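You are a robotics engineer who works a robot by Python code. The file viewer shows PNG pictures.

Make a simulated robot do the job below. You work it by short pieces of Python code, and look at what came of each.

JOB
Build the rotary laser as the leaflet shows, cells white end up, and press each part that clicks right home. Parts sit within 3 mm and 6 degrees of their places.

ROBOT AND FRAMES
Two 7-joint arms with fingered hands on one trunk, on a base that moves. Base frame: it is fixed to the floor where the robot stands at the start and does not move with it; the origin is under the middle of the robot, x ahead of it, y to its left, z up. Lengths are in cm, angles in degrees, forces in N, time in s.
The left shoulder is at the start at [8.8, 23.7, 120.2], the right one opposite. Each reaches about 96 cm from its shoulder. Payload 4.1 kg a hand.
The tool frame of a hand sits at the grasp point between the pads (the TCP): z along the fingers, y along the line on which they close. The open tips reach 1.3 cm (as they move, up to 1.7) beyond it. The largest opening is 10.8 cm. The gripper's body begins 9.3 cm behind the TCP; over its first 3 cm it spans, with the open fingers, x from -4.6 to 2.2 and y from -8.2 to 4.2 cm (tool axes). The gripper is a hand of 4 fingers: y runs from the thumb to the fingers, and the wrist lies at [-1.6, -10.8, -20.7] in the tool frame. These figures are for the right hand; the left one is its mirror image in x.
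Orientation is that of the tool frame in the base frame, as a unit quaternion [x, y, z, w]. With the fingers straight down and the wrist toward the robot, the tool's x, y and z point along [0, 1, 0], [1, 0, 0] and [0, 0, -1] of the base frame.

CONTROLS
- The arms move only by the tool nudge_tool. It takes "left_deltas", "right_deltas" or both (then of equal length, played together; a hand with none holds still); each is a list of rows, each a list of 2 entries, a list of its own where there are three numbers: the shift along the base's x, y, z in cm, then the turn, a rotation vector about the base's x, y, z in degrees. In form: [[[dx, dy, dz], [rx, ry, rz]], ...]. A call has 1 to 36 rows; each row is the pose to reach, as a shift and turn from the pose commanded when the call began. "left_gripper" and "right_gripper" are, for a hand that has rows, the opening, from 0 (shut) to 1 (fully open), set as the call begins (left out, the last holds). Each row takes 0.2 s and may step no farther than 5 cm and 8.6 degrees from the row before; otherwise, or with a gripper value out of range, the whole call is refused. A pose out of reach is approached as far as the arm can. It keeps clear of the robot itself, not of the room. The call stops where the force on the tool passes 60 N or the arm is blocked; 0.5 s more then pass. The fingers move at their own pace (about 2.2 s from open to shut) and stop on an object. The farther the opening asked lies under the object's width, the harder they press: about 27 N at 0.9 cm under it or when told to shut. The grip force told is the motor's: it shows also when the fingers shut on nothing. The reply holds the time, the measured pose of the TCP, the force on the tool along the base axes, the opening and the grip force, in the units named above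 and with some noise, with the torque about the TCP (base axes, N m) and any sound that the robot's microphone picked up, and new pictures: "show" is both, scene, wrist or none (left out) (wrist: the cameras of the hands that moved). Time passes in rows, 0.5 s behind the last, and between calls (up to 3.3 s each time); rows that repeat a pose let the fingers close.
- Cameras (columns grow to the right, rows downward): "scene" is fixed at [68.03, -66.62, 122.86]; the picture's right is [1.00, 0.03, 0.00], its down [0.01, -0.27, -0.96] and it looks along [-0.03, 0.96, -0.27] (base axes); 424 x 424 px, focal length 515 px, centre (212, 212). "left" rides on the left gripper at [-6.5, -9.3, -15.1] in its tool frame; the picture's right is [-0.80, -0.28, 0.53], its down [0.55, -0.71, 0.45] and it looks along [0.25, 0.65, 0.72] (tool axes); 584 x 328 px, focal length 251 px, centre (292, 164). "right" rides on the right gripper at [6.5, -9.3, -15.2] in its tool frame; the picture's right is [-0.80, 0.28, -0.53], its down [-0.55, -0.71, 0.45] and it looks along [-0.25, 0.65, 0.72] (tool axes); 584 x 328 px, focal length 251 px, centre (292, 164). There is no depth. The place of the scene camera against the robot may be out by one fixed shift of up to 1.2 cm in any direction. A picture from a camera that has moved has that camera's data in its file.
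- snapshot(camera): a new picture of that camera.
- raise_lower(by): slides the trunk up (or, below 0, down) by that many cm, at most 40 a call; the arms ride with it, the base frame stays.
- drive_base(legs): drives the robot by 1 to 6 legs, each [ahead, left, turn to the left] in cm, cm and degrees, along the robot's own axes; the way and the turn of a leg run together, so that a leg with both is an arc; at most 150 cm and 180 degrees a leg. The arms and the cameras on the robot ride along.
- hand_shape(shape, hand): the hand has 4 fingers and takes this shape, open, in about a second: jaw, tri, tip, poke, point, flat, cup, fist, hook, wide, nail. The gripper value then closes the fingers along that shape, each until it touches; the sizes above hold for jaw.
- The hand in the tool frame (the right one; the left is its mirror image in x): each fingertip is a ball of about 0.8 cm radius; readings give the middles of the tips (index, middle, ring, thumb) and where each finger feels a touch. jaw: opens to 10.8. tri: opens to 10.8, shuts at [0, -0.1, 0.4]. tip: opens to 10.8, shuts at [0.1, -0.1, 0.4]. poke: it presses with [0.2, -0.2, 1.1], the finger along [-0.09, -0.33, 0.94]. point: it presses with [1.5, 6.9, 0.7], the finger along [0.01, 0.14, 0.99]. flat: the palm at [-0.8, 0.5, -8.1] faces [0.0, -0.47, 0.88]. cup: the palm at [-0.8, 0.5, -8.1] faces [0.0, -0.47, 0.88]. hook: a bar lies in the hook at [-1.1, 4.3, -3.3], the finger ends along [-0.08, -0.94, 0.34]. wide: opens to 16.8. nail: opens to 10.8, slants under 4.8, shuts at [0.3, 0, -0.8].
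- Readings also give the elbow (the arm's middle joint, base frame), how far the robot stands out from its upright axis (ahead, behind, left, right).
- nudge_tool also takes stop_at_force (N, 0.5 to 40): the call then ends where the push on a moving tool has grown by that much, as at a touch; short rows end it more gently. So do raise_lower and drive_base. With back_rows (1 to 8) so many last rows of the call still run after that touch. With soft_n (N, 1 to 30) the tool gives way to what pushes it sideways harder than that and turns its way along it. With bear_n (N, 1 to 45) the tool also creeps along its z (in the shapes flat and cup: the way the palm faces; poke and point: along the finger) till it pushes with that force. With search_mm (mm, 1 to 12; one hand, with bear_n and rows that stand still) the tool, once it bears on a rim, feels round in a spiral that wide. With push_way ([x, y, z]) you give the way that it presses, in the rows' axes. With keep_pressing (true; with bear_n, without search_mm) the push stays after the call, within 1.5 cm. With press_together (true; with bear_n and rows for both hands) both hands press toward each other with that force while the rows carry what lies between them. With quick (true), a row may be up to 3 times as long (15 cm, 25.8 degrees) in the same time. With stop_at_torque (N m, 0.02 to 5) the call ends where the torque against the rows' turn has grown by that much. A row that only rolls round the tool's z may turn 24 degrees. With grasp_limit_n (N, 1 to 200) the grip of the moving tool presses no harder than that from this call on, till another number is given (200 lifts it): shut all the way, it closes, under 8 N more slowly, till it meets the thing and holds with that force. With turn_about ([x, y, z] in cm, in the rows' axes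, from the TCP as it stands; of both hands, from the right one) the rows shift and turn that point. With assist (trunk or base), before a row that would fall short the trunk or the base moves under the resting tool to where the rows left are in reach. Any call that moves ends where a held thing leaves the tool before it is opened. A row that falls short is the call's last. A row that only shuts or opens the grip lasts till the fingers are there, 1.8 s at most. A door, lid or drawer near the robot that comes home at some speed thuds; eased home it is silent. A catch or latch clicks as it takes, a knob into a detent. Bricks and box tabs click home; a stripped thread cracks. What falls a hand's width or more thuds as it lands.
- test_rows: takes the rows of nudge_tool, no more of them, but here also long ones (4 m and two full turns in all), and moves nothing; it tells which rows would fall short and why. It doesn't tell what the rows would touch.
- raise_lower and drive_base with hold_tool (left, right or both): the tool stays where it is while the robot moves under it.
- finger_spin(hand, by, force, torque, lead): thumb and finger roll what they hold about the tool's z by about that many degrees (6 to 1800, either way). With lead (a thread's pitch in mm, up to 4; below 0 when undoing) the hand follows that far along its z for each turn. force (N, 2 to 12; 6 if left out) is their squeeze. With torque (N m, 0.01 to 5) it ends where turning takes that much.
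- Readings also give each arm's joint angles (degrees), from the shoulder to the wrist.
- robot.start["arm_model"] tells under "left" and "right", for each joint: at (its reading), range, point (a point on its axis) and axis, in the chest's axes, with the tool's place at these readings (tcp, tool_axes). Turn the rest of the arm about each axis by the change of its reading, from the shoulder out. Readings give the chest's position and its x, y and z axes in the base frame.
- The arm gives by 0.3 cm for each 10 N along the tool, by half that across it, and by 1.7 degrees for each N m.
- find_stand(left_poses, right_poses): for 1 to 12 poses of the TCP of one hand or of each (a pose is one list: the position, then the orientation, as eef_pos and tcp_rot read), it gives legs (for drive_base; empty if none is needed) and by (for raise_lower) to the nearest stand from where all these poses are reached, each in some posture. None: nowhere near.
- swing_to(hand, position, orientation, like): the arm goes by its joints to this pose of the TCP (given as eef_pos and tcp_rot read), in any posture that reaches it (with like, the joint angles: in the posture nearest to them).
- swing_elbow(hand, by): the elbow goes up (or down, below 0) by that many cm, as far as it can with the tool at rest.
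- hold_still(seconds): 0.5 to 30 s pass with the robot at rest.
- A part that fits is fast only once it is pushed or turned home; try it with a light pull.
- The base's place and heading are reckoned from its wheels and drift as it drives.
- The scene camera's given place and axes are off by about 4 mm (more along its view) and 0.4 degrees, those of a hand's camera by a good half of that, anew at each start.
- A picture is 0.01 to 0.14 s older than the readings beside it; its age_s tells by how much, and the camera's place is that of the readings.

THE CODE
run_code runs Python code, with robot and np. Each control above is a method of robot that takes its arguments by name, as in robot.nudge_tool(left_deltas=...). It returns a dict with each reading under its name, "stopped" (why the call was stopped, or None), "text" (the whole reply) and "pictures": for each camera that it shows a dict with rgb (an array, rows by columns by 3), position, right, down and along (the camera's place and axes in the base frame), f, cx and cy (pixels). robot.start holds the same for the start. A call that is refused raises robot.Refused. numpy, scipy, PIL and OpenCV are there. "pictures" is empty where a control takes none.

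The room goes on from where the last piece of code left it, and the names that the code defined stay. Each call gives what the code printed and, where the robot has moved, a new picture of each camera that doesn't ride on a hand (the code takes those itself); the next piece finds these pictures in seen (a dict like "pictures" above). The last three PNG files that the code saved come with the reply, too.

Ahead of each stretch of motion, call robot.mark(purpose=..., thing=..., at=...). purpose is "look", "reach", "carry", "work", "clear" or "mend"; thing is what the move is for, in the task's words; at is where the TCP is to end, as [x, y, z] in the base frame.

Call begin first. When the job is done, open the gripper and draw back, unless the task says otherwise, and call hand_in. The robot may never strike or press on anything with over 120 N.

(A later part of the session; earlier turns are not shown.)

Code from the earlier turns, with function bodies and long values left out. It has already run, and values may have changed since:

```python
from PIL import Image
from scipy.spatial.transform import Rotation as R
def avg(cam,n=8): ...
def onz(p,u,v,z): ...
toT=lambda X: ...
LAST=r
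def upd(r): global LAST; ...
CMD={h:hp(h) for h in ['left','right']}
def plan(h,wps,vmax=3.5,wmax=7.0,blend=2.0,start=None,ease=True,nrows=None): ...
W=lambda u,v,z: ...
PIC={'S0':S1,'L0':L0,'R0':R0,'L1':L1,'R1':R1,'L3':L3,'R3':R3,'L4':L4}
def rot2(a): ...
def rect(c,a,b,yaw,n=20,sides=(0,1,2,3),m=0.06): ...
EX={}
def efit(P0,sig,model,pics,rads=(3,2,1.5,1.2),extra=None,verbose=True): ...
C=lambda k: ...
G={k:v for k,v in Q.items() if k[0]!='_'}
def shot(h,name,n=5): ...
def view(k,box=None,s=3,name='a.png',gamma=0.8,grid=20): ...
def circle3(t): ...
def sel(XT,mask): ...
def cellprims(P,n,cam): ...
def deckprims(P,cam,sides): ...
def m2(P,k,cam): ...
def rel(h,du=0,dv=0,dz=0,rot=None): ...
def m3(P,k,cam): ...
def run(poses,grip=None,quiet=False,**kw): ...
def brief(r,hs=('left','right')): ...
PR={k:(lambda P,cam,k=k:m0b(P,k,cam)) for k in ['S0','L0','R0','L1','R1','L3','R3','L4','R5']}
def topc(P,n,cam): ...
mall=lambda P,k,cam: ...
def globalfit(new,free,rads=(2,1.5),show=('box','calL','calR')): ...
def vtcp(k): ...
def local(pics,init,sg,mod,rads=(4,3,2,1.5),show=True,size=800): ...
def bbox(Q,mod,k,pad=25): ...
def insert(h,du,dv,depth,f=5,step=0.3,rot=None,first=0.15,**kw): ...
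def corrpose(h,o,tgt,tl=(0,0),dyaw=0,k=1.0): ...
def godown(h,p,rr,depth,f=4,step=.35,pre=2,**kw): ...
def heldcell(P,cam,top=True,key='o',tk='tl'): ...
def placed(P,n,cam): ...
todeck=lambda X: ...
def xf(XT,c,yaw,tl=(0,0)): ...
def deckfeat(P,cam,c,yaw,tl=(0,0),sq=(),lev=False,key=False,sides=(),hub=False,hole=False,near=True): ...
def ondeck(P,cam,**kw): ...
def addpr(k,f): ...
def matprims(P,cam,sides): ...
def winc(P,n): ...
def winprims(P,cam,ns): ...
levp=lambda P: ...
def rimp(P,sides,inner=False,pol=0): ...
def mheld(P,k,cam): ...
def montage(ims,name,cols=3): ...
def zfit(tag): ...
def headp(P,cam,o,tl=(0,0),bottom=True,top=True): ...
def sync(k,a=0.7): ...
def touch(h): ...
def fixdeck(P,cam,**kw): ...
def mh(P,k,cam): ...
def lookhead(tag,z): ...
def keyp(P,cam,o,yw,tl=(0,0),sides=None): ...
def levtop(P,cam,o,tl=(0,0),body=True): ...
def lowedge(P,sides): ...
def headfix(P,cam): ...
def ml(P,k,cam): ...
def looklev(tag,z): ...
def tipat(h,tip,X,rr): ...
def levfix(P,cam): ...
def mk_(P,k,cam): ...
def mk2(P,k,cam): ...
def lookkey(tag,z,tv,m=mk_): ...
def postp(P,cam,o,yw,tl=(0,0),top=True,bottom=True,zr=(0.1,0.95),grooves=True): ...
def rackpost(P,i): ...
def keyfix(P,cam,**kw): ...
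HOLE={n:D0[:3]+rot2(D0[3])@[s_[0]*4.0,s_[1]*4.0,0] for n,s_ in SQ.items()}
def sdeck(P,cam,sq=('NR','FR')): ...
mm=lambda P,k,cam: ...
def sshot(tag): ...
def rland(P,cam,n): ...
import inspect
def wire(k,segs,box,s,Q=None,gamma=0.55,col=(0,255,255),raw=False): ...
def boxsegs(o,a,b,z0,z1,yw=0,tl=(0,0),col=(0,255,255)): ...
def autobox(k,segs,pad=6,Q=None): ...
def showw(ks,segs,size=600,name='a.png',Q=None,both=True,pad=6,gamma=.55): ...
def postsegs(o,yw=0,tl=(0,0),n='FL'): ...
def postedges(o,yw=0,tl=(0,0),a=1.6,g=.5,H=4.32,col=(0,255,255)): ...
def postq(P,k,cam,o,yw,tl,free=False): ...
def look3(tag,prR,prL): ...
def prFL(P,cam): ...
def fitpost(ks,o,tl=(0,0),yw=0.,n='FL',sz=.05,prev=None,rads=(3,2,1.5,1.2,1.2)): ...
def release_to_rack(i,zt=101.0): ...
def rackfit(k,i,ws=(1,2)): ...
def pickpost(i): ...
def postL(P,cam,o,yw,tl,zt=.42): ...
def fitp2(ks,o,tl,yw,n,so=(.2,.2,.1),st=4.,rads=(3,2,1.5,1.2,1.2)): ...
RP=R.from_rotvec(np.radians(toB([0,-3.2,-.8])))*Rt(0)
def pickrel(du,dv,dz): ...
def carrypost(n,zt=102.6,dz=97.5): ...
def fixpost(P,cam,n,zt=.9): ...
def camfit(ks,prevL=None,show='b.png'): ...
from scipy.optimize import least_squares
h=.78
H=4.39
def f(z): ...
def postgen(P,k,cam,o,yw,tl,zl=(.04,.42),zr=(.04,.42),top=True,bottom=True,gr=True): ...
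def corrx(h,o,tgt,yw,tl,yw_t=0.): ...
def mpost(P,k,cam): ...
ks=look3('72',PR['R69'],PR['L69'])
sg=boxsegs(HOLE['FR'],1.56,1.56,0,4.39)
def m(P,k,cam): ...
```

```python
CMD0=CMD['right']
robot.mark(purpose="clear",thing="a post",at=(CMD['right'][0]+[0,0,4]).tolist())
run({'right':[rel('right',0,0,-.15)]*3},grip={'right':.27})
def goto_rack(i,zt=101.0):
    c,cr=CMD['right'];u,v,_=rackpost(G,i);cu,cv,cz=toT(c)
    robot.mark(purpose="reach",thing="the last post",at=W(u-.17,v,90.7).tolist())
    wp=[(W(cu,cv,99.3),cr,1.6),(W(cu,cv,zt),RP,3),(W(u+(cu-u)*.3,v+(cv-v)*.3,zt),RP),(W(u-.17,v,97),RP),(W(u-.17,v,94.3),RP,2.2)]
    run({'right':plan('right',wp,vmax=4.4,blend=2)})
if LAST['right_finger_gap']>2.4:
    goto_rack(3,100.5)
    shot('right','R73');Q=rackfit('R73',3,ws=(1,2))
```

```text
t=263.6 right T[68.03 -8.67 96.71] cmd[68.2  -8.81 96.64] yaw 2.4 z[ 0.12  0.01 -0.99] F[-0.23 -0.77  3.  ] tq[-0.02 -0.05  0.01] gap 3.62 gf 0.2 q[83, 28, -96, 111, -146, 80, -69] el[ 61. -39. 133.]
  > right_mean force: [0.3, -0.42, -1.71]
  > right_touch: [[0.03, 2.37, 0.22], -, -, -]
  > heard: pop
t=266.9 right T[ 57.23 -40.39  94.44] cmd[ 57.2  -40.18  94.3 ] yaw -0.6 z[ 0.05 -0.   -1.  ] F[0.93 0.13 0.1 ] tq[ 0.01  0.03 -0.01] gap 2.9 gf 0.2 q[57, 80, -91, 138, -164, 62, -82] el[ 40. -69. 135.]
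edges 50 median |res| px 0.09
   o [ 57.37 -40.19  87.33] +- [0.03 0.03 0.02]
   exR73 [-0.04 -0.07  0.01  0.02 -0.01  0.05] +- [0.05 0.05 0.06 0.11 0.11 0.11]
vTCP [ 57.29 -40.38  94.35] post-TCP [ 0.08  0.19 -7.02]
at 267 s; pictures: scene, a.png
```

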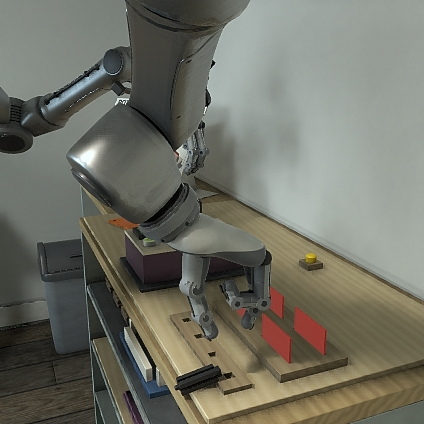

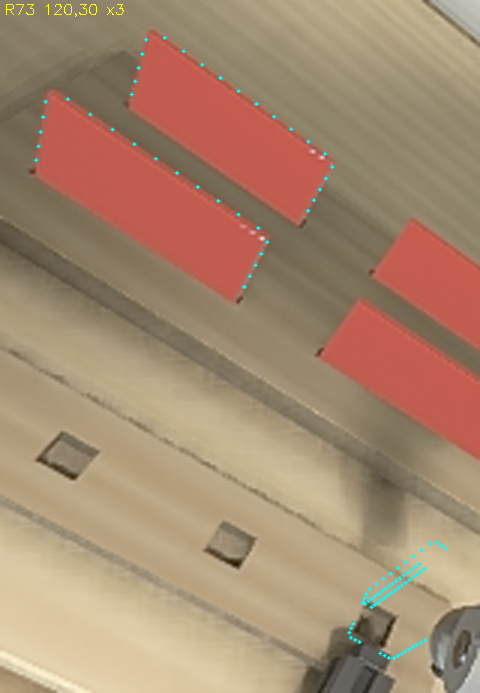

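```python
shot('left','L73');sshot('73')
print(LAST['text'])
view('R73',(0,0,584,328),3,'a.png');view('L73',None,3,'b.png');view('S73',(100,200,330,424),4,'c.png')
```

```text
t: 266.9
left_eef_pos: [58.68, 40.24, 102.22]
left_tcp_rot: [0.87, 0.492, 0.0, 0.001]
left_force: [0.3, 0.9, 0.2]
left_torque: [0.0, 0.0, -0.03]
left_finger_gap: 3.02
left_grip_force: 0.0
left_shape: tri
left_fingertips: [[-0.89, 2.2, 0.46], [0.99, 2.32, 0.36], [2.71, -0.87, -6.01], [0.1, -2.38, 0.31]]
left_joint angles: [20.1, 44.7, -17.7, 124.3, 61.6, -80.5, -7.0]
left_elbow: [18.19, 50.74, 110.03]
right_eef_pos: [68.71, -13.62, 94.44]
right_tcp_rot: [0.549, 0.835, 0.021, 0.016]
right_force: [0.8, 0.5, 0.1]
right_torque: [0.0, 0.03, -0.01]
right_finger_gap: 2.9
right_grip_force: 0.2
right_shape: tip
right_fingertips: [[0.02, 2.19, 0.42], [-0.84, -0.4, -5.17], [-2.72, -0.84, -5.96], [-0.11, -2.27, 0.27]]
right_joint angles: [56.8, 80.2, -91.0, 137.5, -164.2, 62.2, -82.4]
right_elbow: [64.43, -46.52, 134.62]
right joints allow a turn about the tool's z of: [360.0, -90.0]
trunk travel left (down, up): [-85.3, 8.7]
robot x, y, heading: [17.56, -3.23, 23.4]
stands out: [61.2, 28.9, 57.5, 65.9]
chest position: [17.99, -3.09, 134.44]
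chest axes: [[0.9166, 0.3999, -0.0032], [-0.3999, 0.9166, 0.0004], [0.0031, 0.001, 1.0]]
at 268 s; pictures: a.png, b.png, c.png
```

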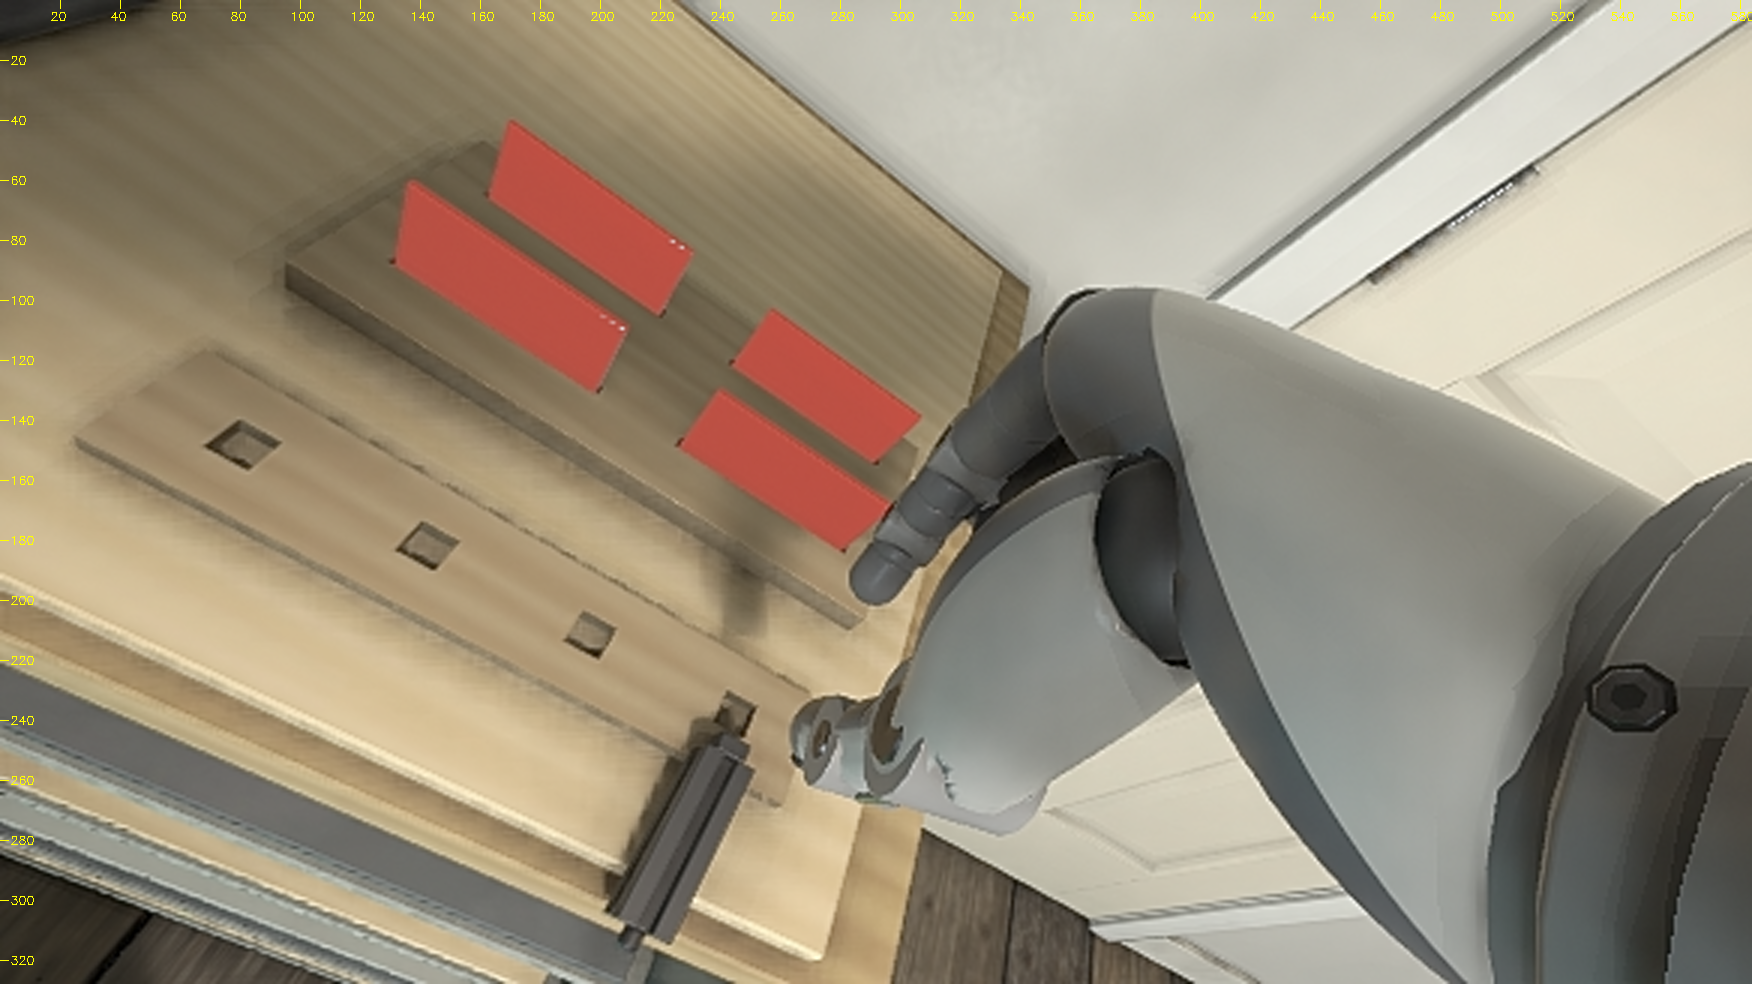

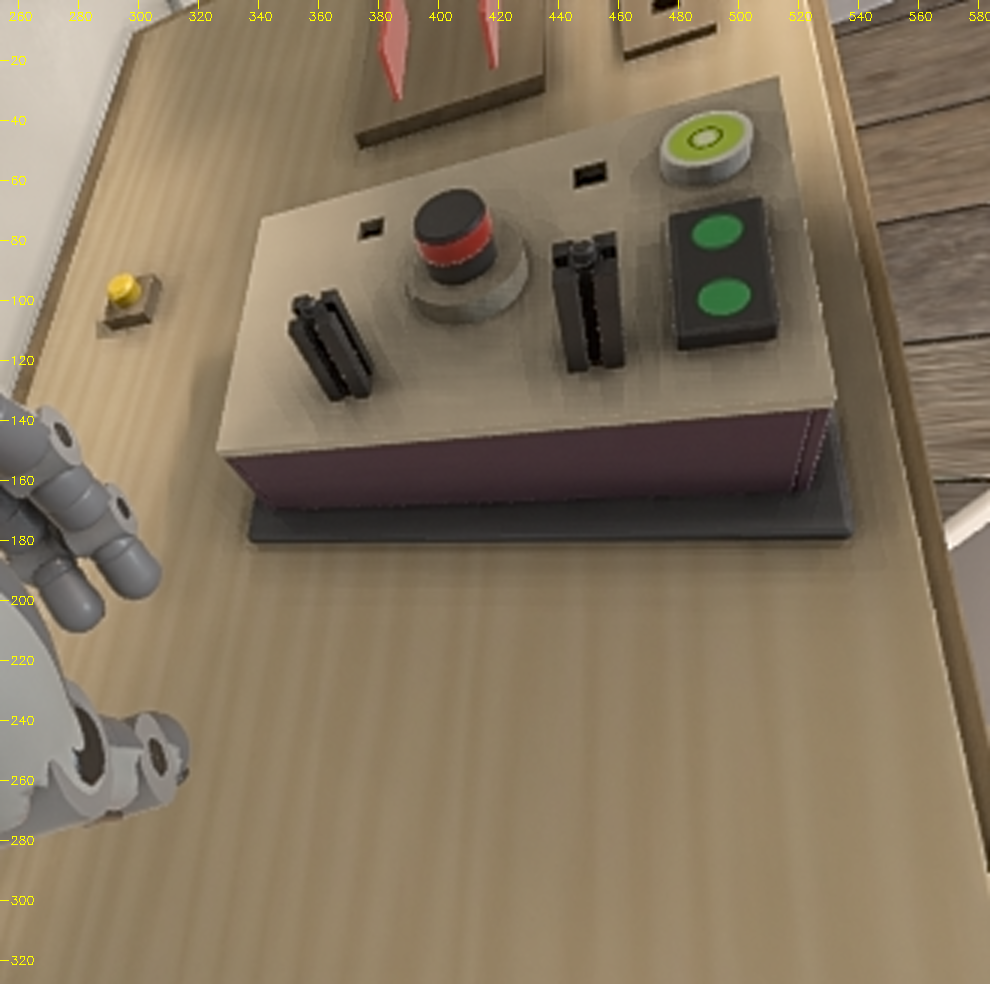

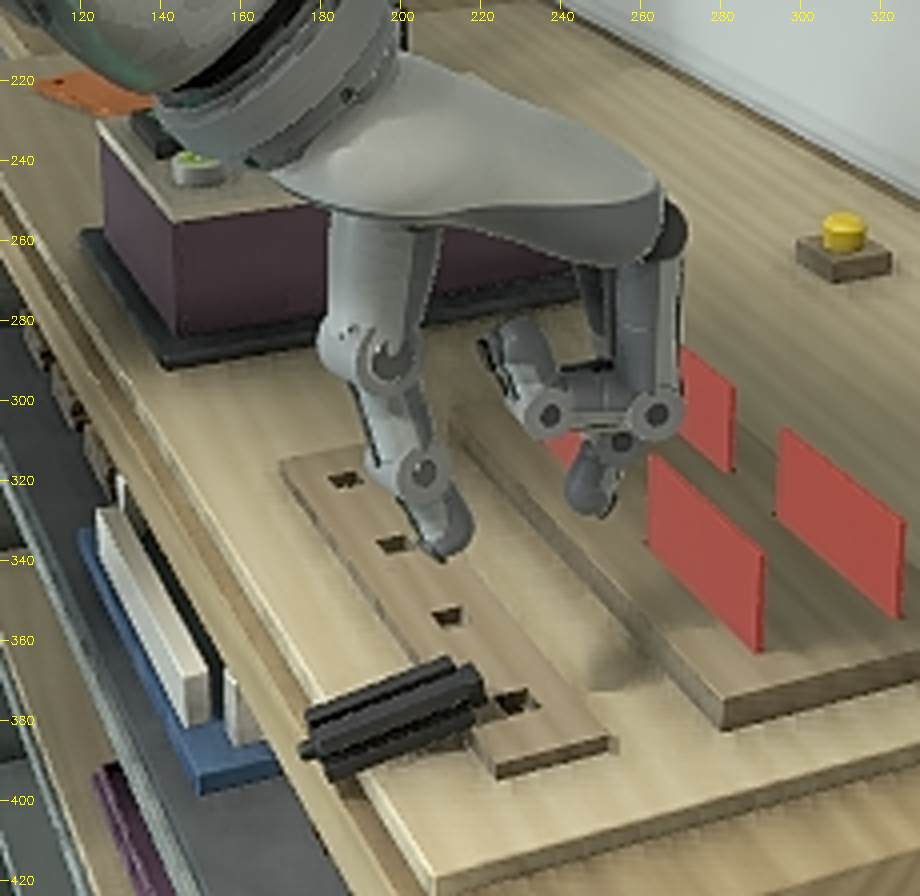

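```python
r=robot.hold_still(seconds=.5);upd(r);brief(r,['right'])
shot('right','R74');shot('left','L74');sshot('74')
view('S74',(0,0,424,424),4,'a.png');view('R74',(0,0,584,328),3,'b.png');view('L74',(0,0,584,328),3,'c.png')
```

```text
t=268.6 right T[ 57.17 -40.34  94.34] cmd[ 57.2  -40.18  94.3 ] yaw -0.7 z[ 0.06 -0.   -1.  ] F[-0.49  0.87 -0.4 ] tq[-0.01  0.03 -0.02] gap 2.9 gf 0.0 q[57, 80, -91, 138, -164, 62, -82] el[ 40. -68. 135.]
  > right_mean force: [0.12, -0.08, -0.44]
at 269 s; pictures: scene, a.png, b.png, c.png
```

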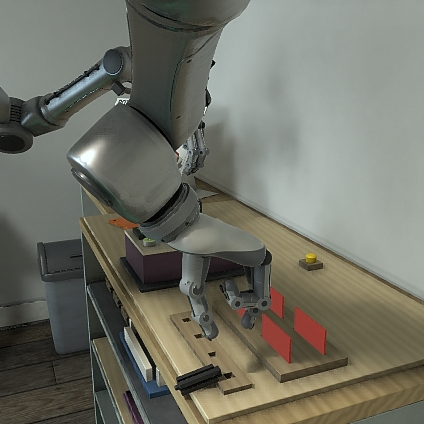

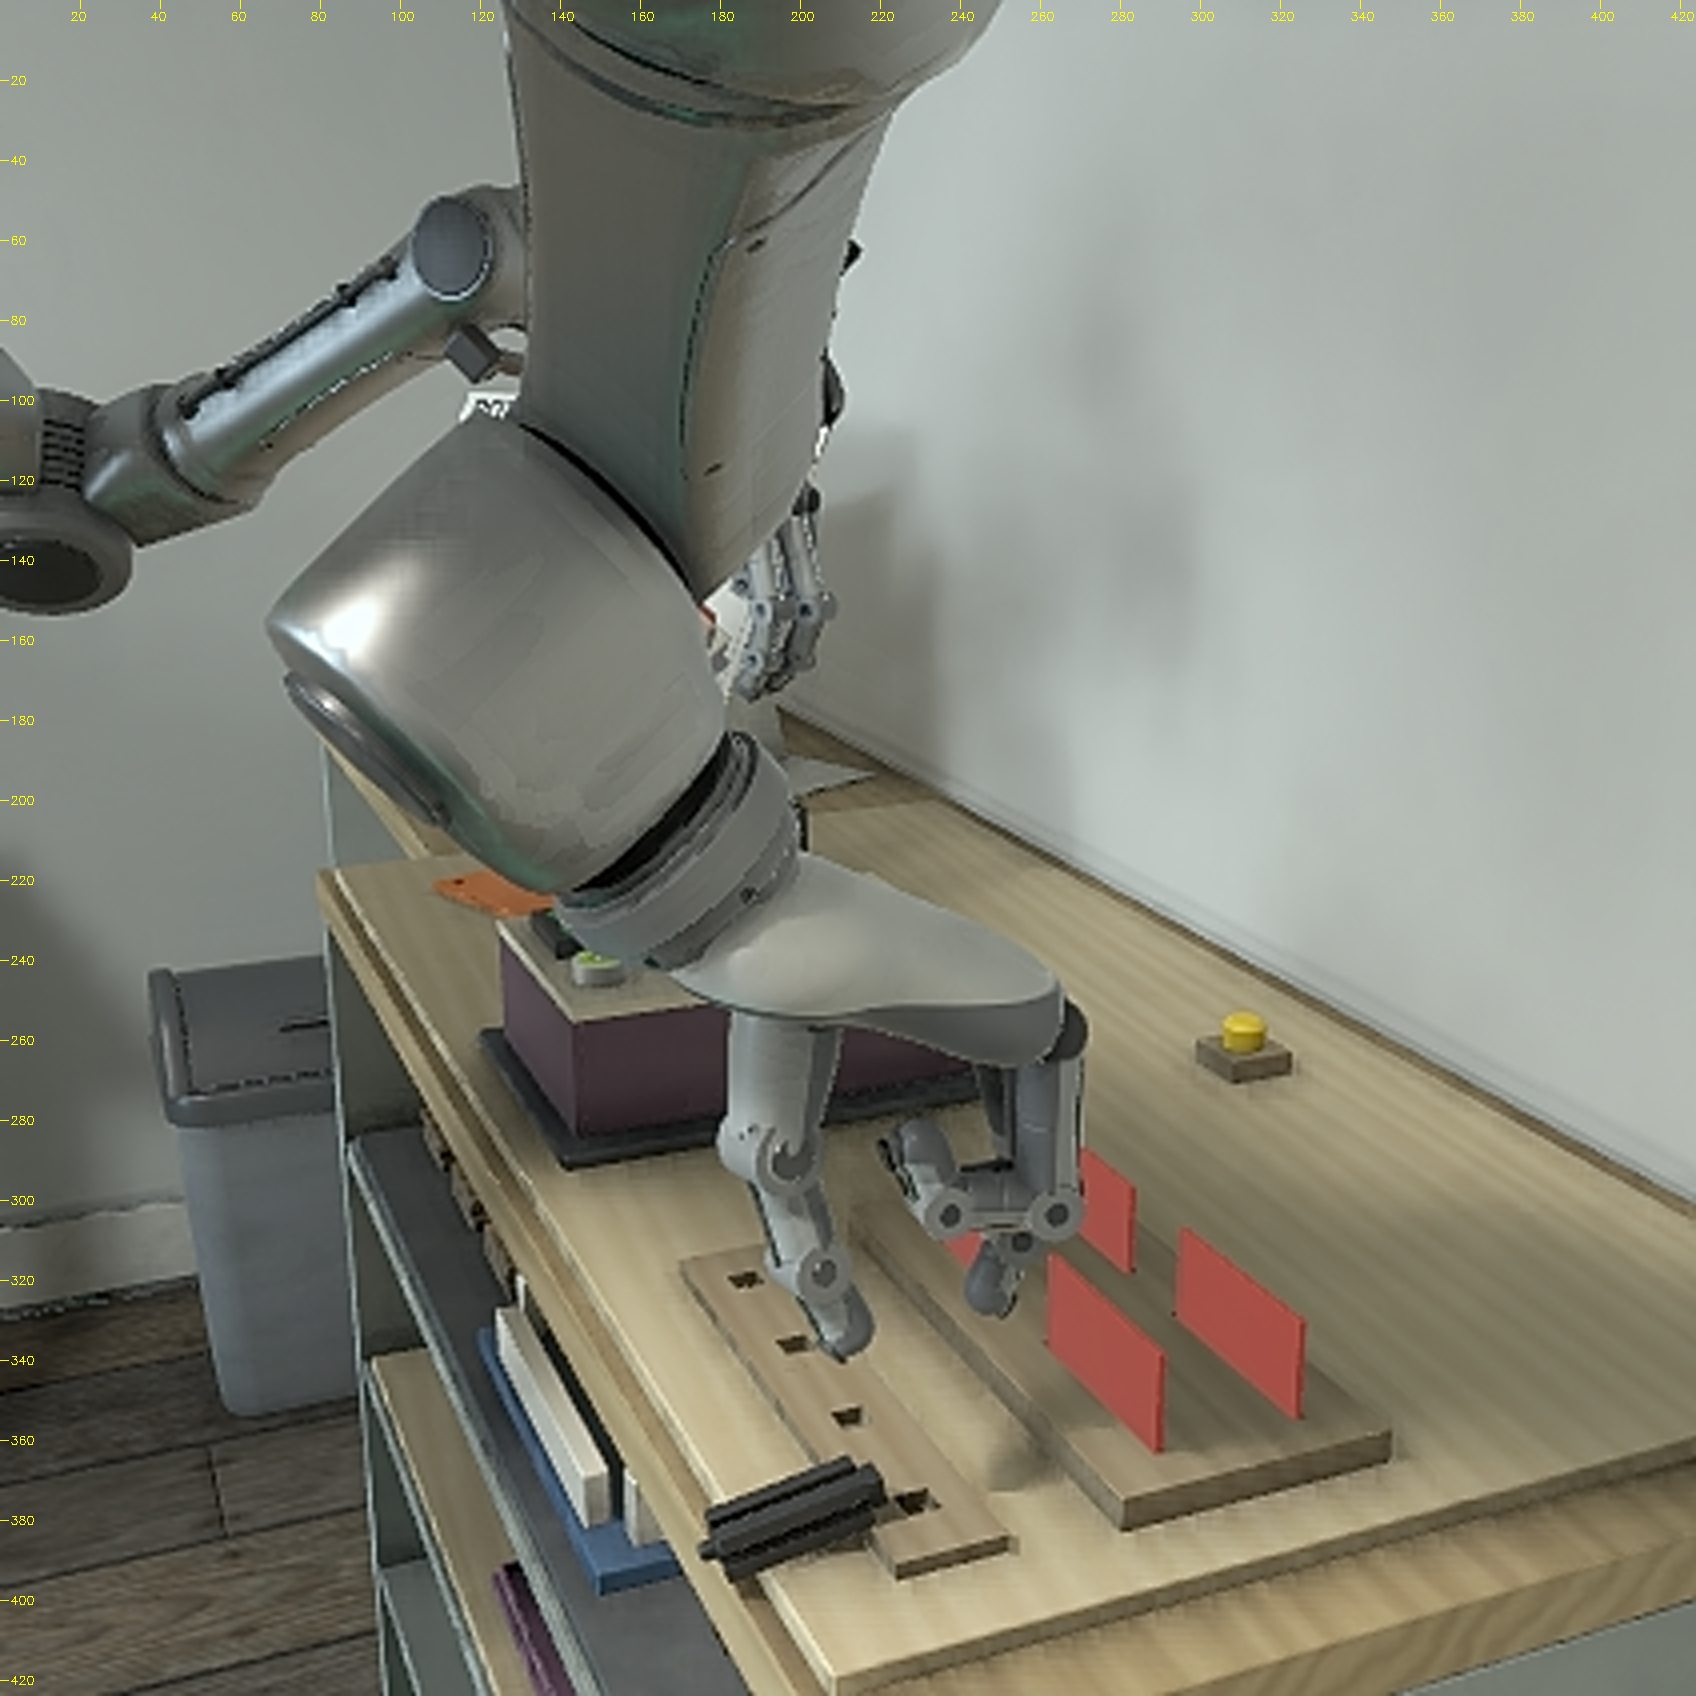

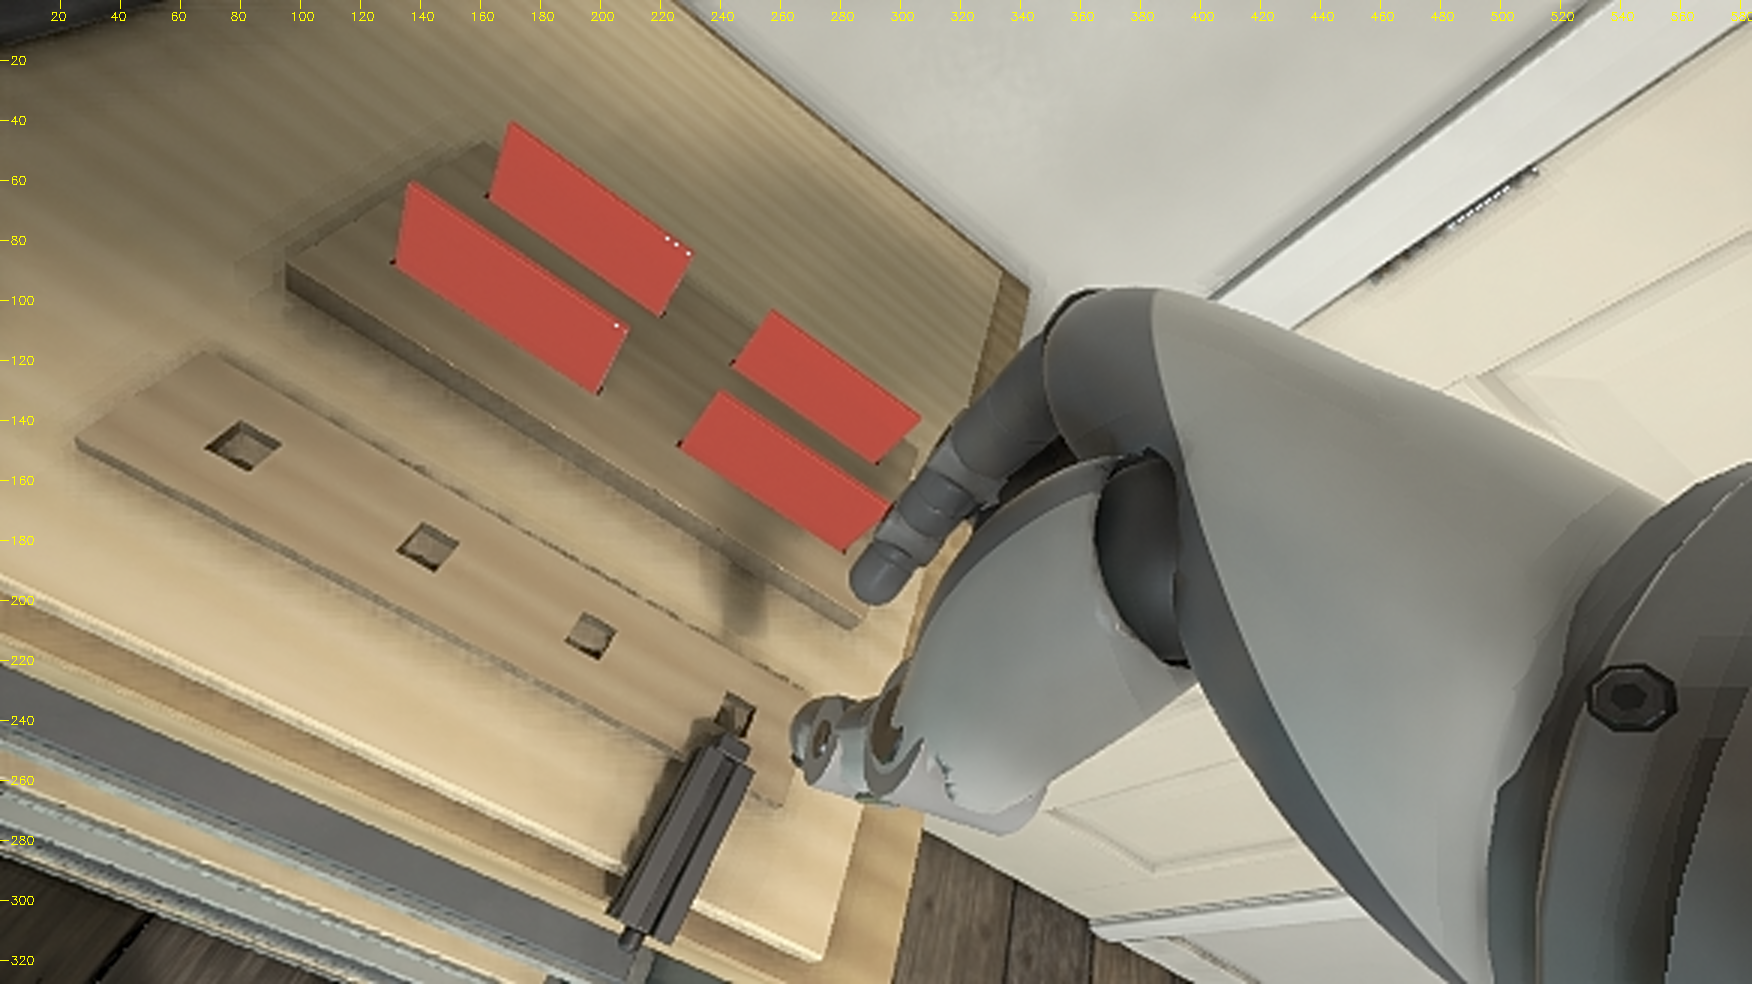

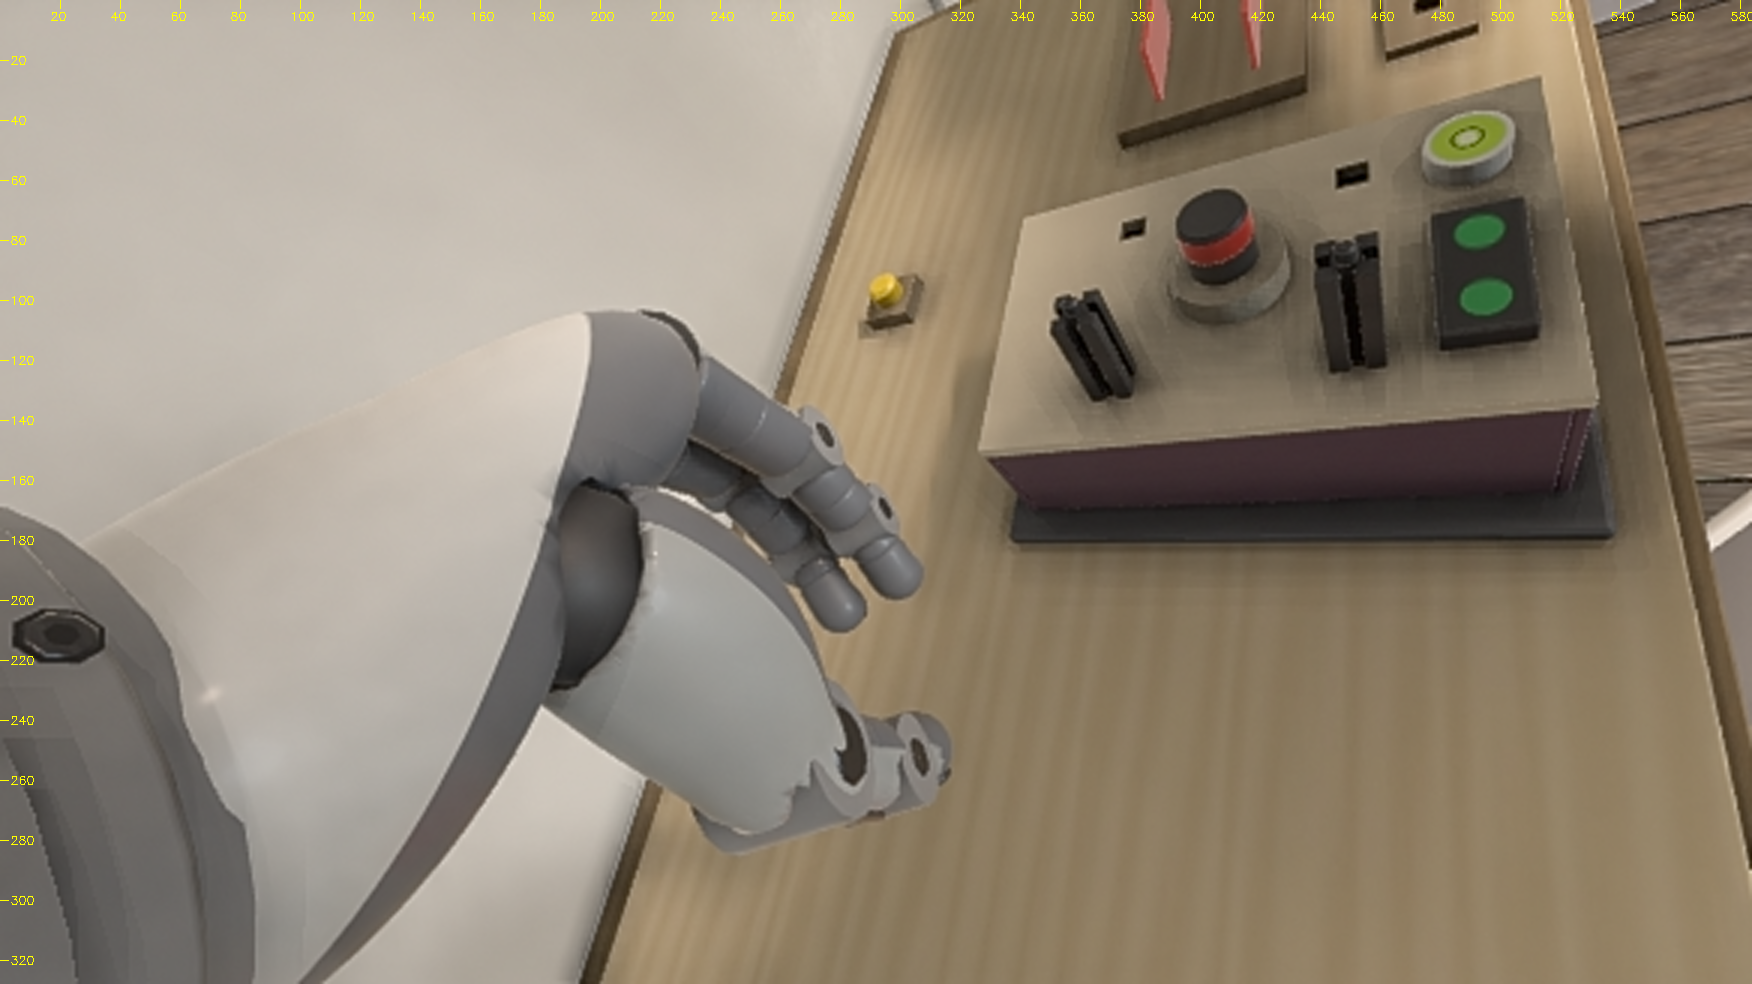

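```python
a=np.asarray(PIC['S74']['rgb'],float);b=np.asarray(PIC['S72']['rgb'],float)
g=a[380:,300:].mean()/b[380:,300:].mean()
d=np.clip(128+2*(a-b*g),0,255).astype('uint8')
Image.fromarray(d).resize((1272,1272),Image.BICUBIC).save('a.png')
view('R74',(150,220,450,328),6,'b.png',gamma=.6)
view('R74',(0,0,200,120),6,'c.png',gamma=.6)
r=robot.snapshot(camera='scene');print(r['text'])
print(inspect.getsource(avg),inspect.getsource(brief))
```

```text
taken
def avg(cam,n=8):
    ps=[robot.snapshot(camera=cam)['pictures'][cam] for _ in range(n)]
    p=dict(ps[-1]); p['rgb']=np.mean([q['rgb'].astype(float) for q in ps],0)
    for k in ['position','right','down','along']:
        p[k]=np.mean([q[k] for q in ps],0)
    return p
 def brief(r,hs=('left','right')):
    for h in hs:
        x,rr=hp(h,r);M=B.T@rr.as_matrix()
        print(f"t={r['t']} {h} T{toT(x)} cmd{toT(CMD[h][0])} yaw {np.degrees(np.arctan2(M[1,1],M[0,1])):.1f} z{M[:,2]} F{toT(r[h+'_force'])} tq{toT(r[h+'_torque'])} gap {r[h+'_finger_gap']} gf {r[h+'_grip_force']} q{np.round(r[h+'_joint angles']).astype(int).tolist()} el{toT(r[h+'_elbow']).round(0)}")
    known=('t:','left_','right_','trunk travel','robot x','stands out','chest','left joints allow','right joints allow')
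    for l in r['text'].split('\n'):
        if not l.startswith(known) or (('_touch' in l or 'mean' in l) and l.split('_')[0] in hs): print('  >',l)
at 269 s; pictures: a.png, b.png, c.png
```

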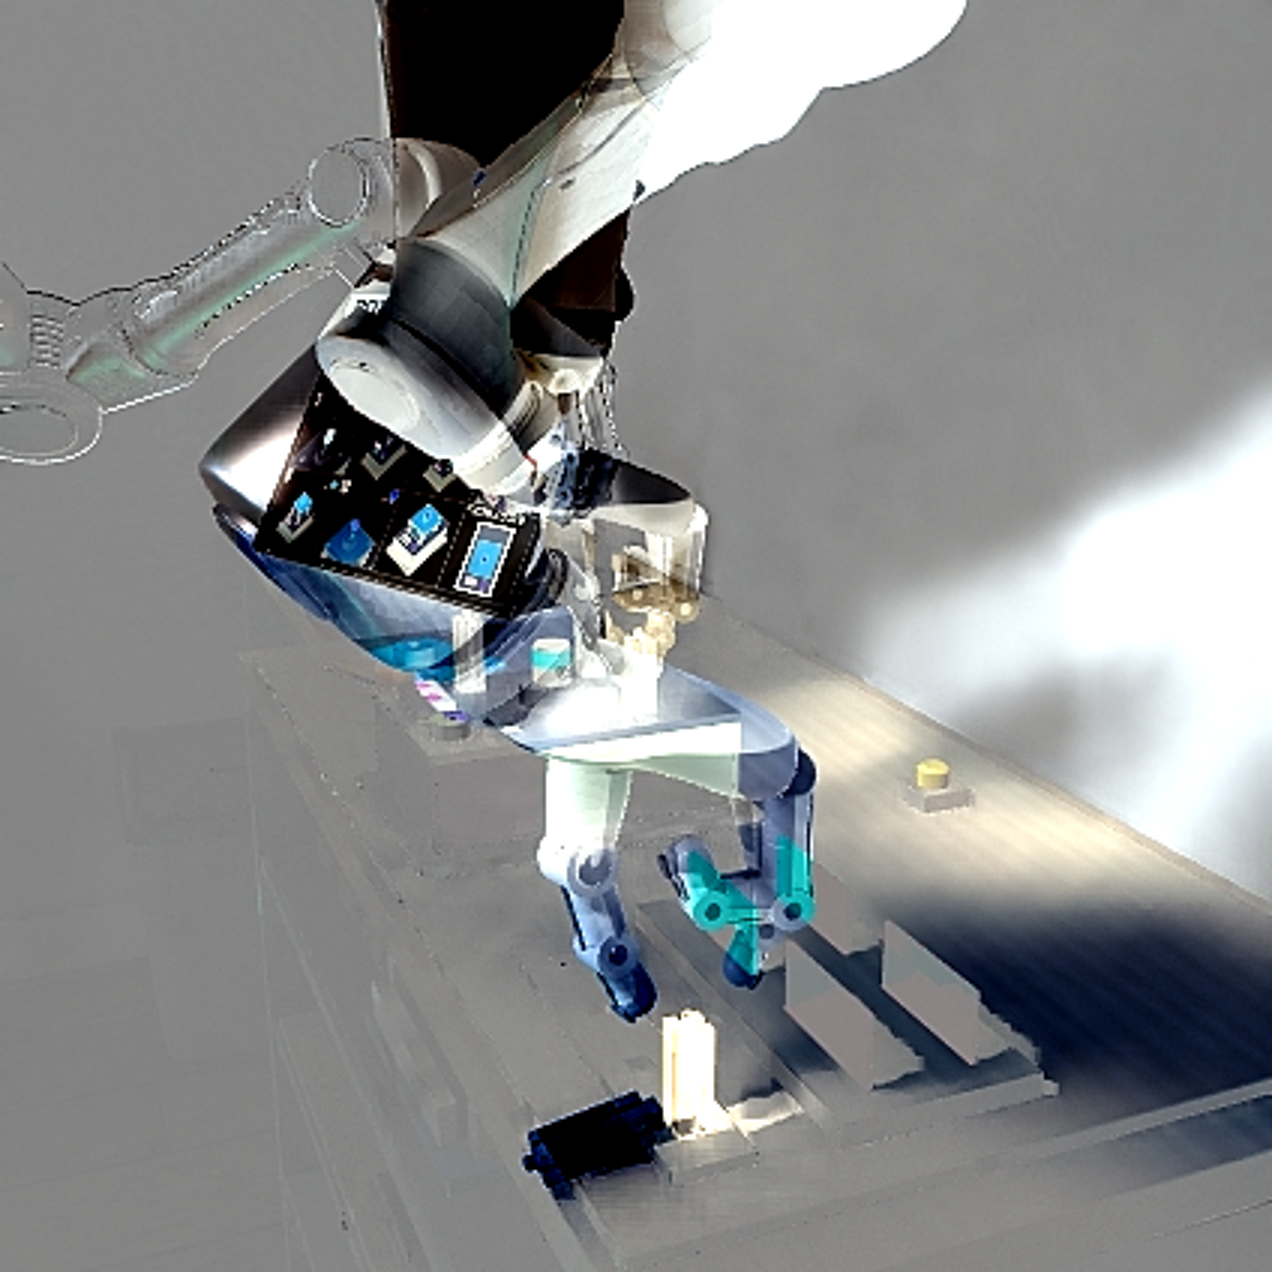

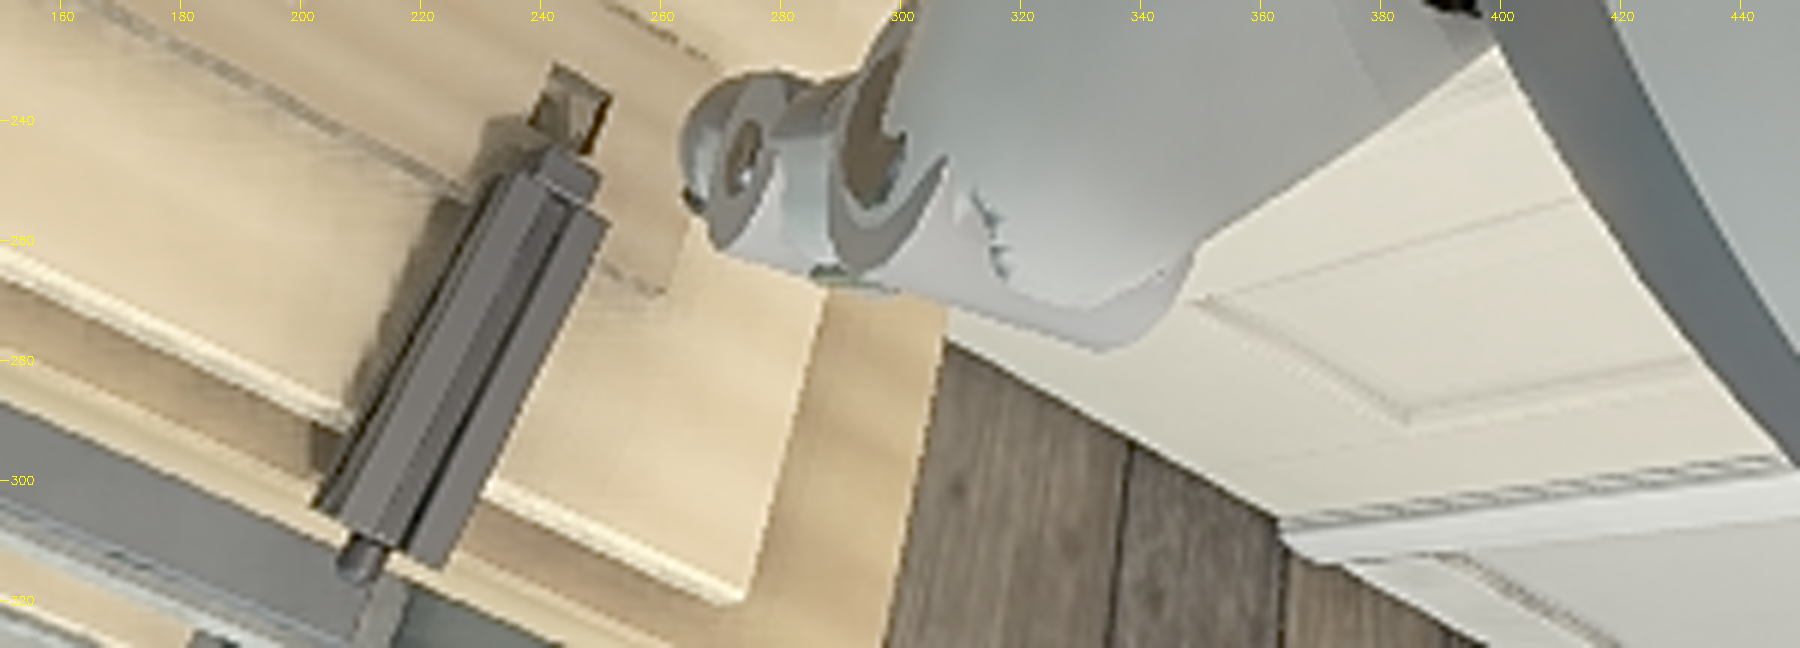

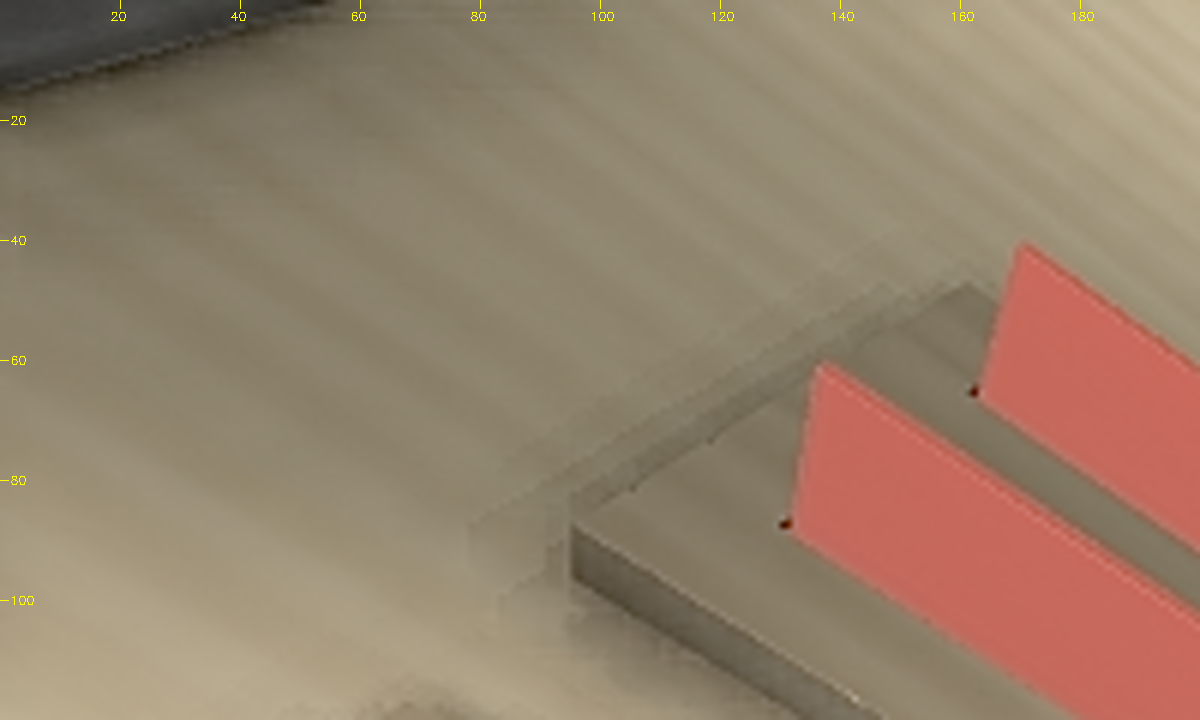

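```python
EX['R74']=np.zeros(6)
PR['R74']=lambda P,cam:winprims(P,cam,(1,2,4))+[('sq',rect(rackpost(P,i),1.06,1.06,0,4,(2,),m=.2),-1) for i in (0,1,2)]
camfit(['R74'])
obs=[('R74',(h,-h,0),(251.3,257.5)),('R74',(h,-h,H),(223.3,315)),('R74',(h,h,H),(209.7,308.8)),('R74',(h,h,0),(236.7,249.7)),('R74',(-h,h,H),(202.2,304.2)),('S74',(0,0,H+.55),(175.8,387.5)),('S74',(h,h,0),(212.5,364.3)),('S74',(-h,-h,H),(183.8,396.3))]
s=least_squares(f,[56.2,-40.2,88.2,0,-98,0]);print(s.x,f(s.x))
def mpost(P,k,cam):
    a=(P,k,cam,P['o'],P['yw'],P['tl'])
    return postgen(*a,zl=(.05,.95),zr=(.05,.95),top=False,bottom=False)+endedges(*a)
def endedges(P,k,cam,o,yw,tl):
    a,g,d,H=P['pg'];h=a/2;M=R.from_rotvec(np.radians([-tl[1],tl[0],0])).as_matrix()@rot2(yw);cl=M.T@(toT(cam['position'])-np.array(o,float));L=[];kp=[0,1,2,7,8,9]
    for z,vis,sg in [(0,cl[2]<0,-1),(H,cl[2]>H,1)]:
        for i,near in enumerate([cl[0]>h,cl[1]>h,cl[0]<-h,cl[1]<-h]):
            if near!=vis:
                X,Tn=rect([0,0,z],a,a,0,10,(i,),m=.07);L.append(('pe',xf((X[kp],Tn[kp]),o,yw,tl),0))
    return L
def postgen(P,k,cam,o,yw,tl,zl=(.04,.42),zr=(.04,.42),top=True,bottom=True,_f=postgen): return _f(P,k,cam,o,yw,tl,zl,zr,top,bottom)
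Q=fitp2(['R74','S74'],s.x[:3],s.x[4:],s.x[3],'FR',so=(.3,.3,.3),rads=(2,1.5,1.2))
def postM(Q): return R.from_rotvec(np.radians([-Q['tl'][1],Q['tl'][0],0])).as_matrix()@rot2(Q['yw'])
print(postM(Q),Q['o']+postM(Q)@[0,0,2.8],Q['o']+postM(Q)@[-.8,0,3.4],Q['o']+postM(Q)@[-.8,0,0.5]);QL=Q
for nm,uv,z in [('board edge',(208,290),86.72),('board corner',(274,320),86.72),('board edge2',(150,263),86.72)]: print(nm,toT(onz(C('R74'),*uv,z)))
```

```text
edges 72 median |res| px 0.12
   exR74 [-0.03 -0.11  0.09  0.02 -0.01  0.03] +- [0.05 0.05 0.04 0.1  0.1  0.08]
R74 vTCP [ 57.37 -40.35  94.32] [-0.18 -3.34 -0.7 ]
[ 55.58 -39.95  87.93 -10.45 -99.58   0.85] [-0.21  1.12  2.66  0.14 -0.93 -1.61 -0.01  0.29 -1.27 -0.08  0.06  0.92 -0.64 -0.63 -0.29 -0.14]
edges 68 median |res| px 0.26
   o [ 55.54 -39.96  87.94] +- [0.02 0.03 0.04]
   yw -10.37 +- 2.39
   tl [-100.13    3.67] +- [0.85 1.12]
plug tip [ 56.08 -39.98  88.04] to hole [12.26 31.38  5.2 ]
[[-0.18  0.01 -0.98]
 [-0.14  0.99  0.04]
 [ 0.97  0.14 -0.18]] [ 52.79 -39.86  87.44] [ 52.34 -39.73  86.56] [ 55.19 -39.83  87.07]
board edge [ 52.41 -39.02  86.72]
board corner [ 52.45 -45.42  86.72]
board edge2 [ 52.41 -34.13  86.72]
at 269 s; pictures: b.png, a.png
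```

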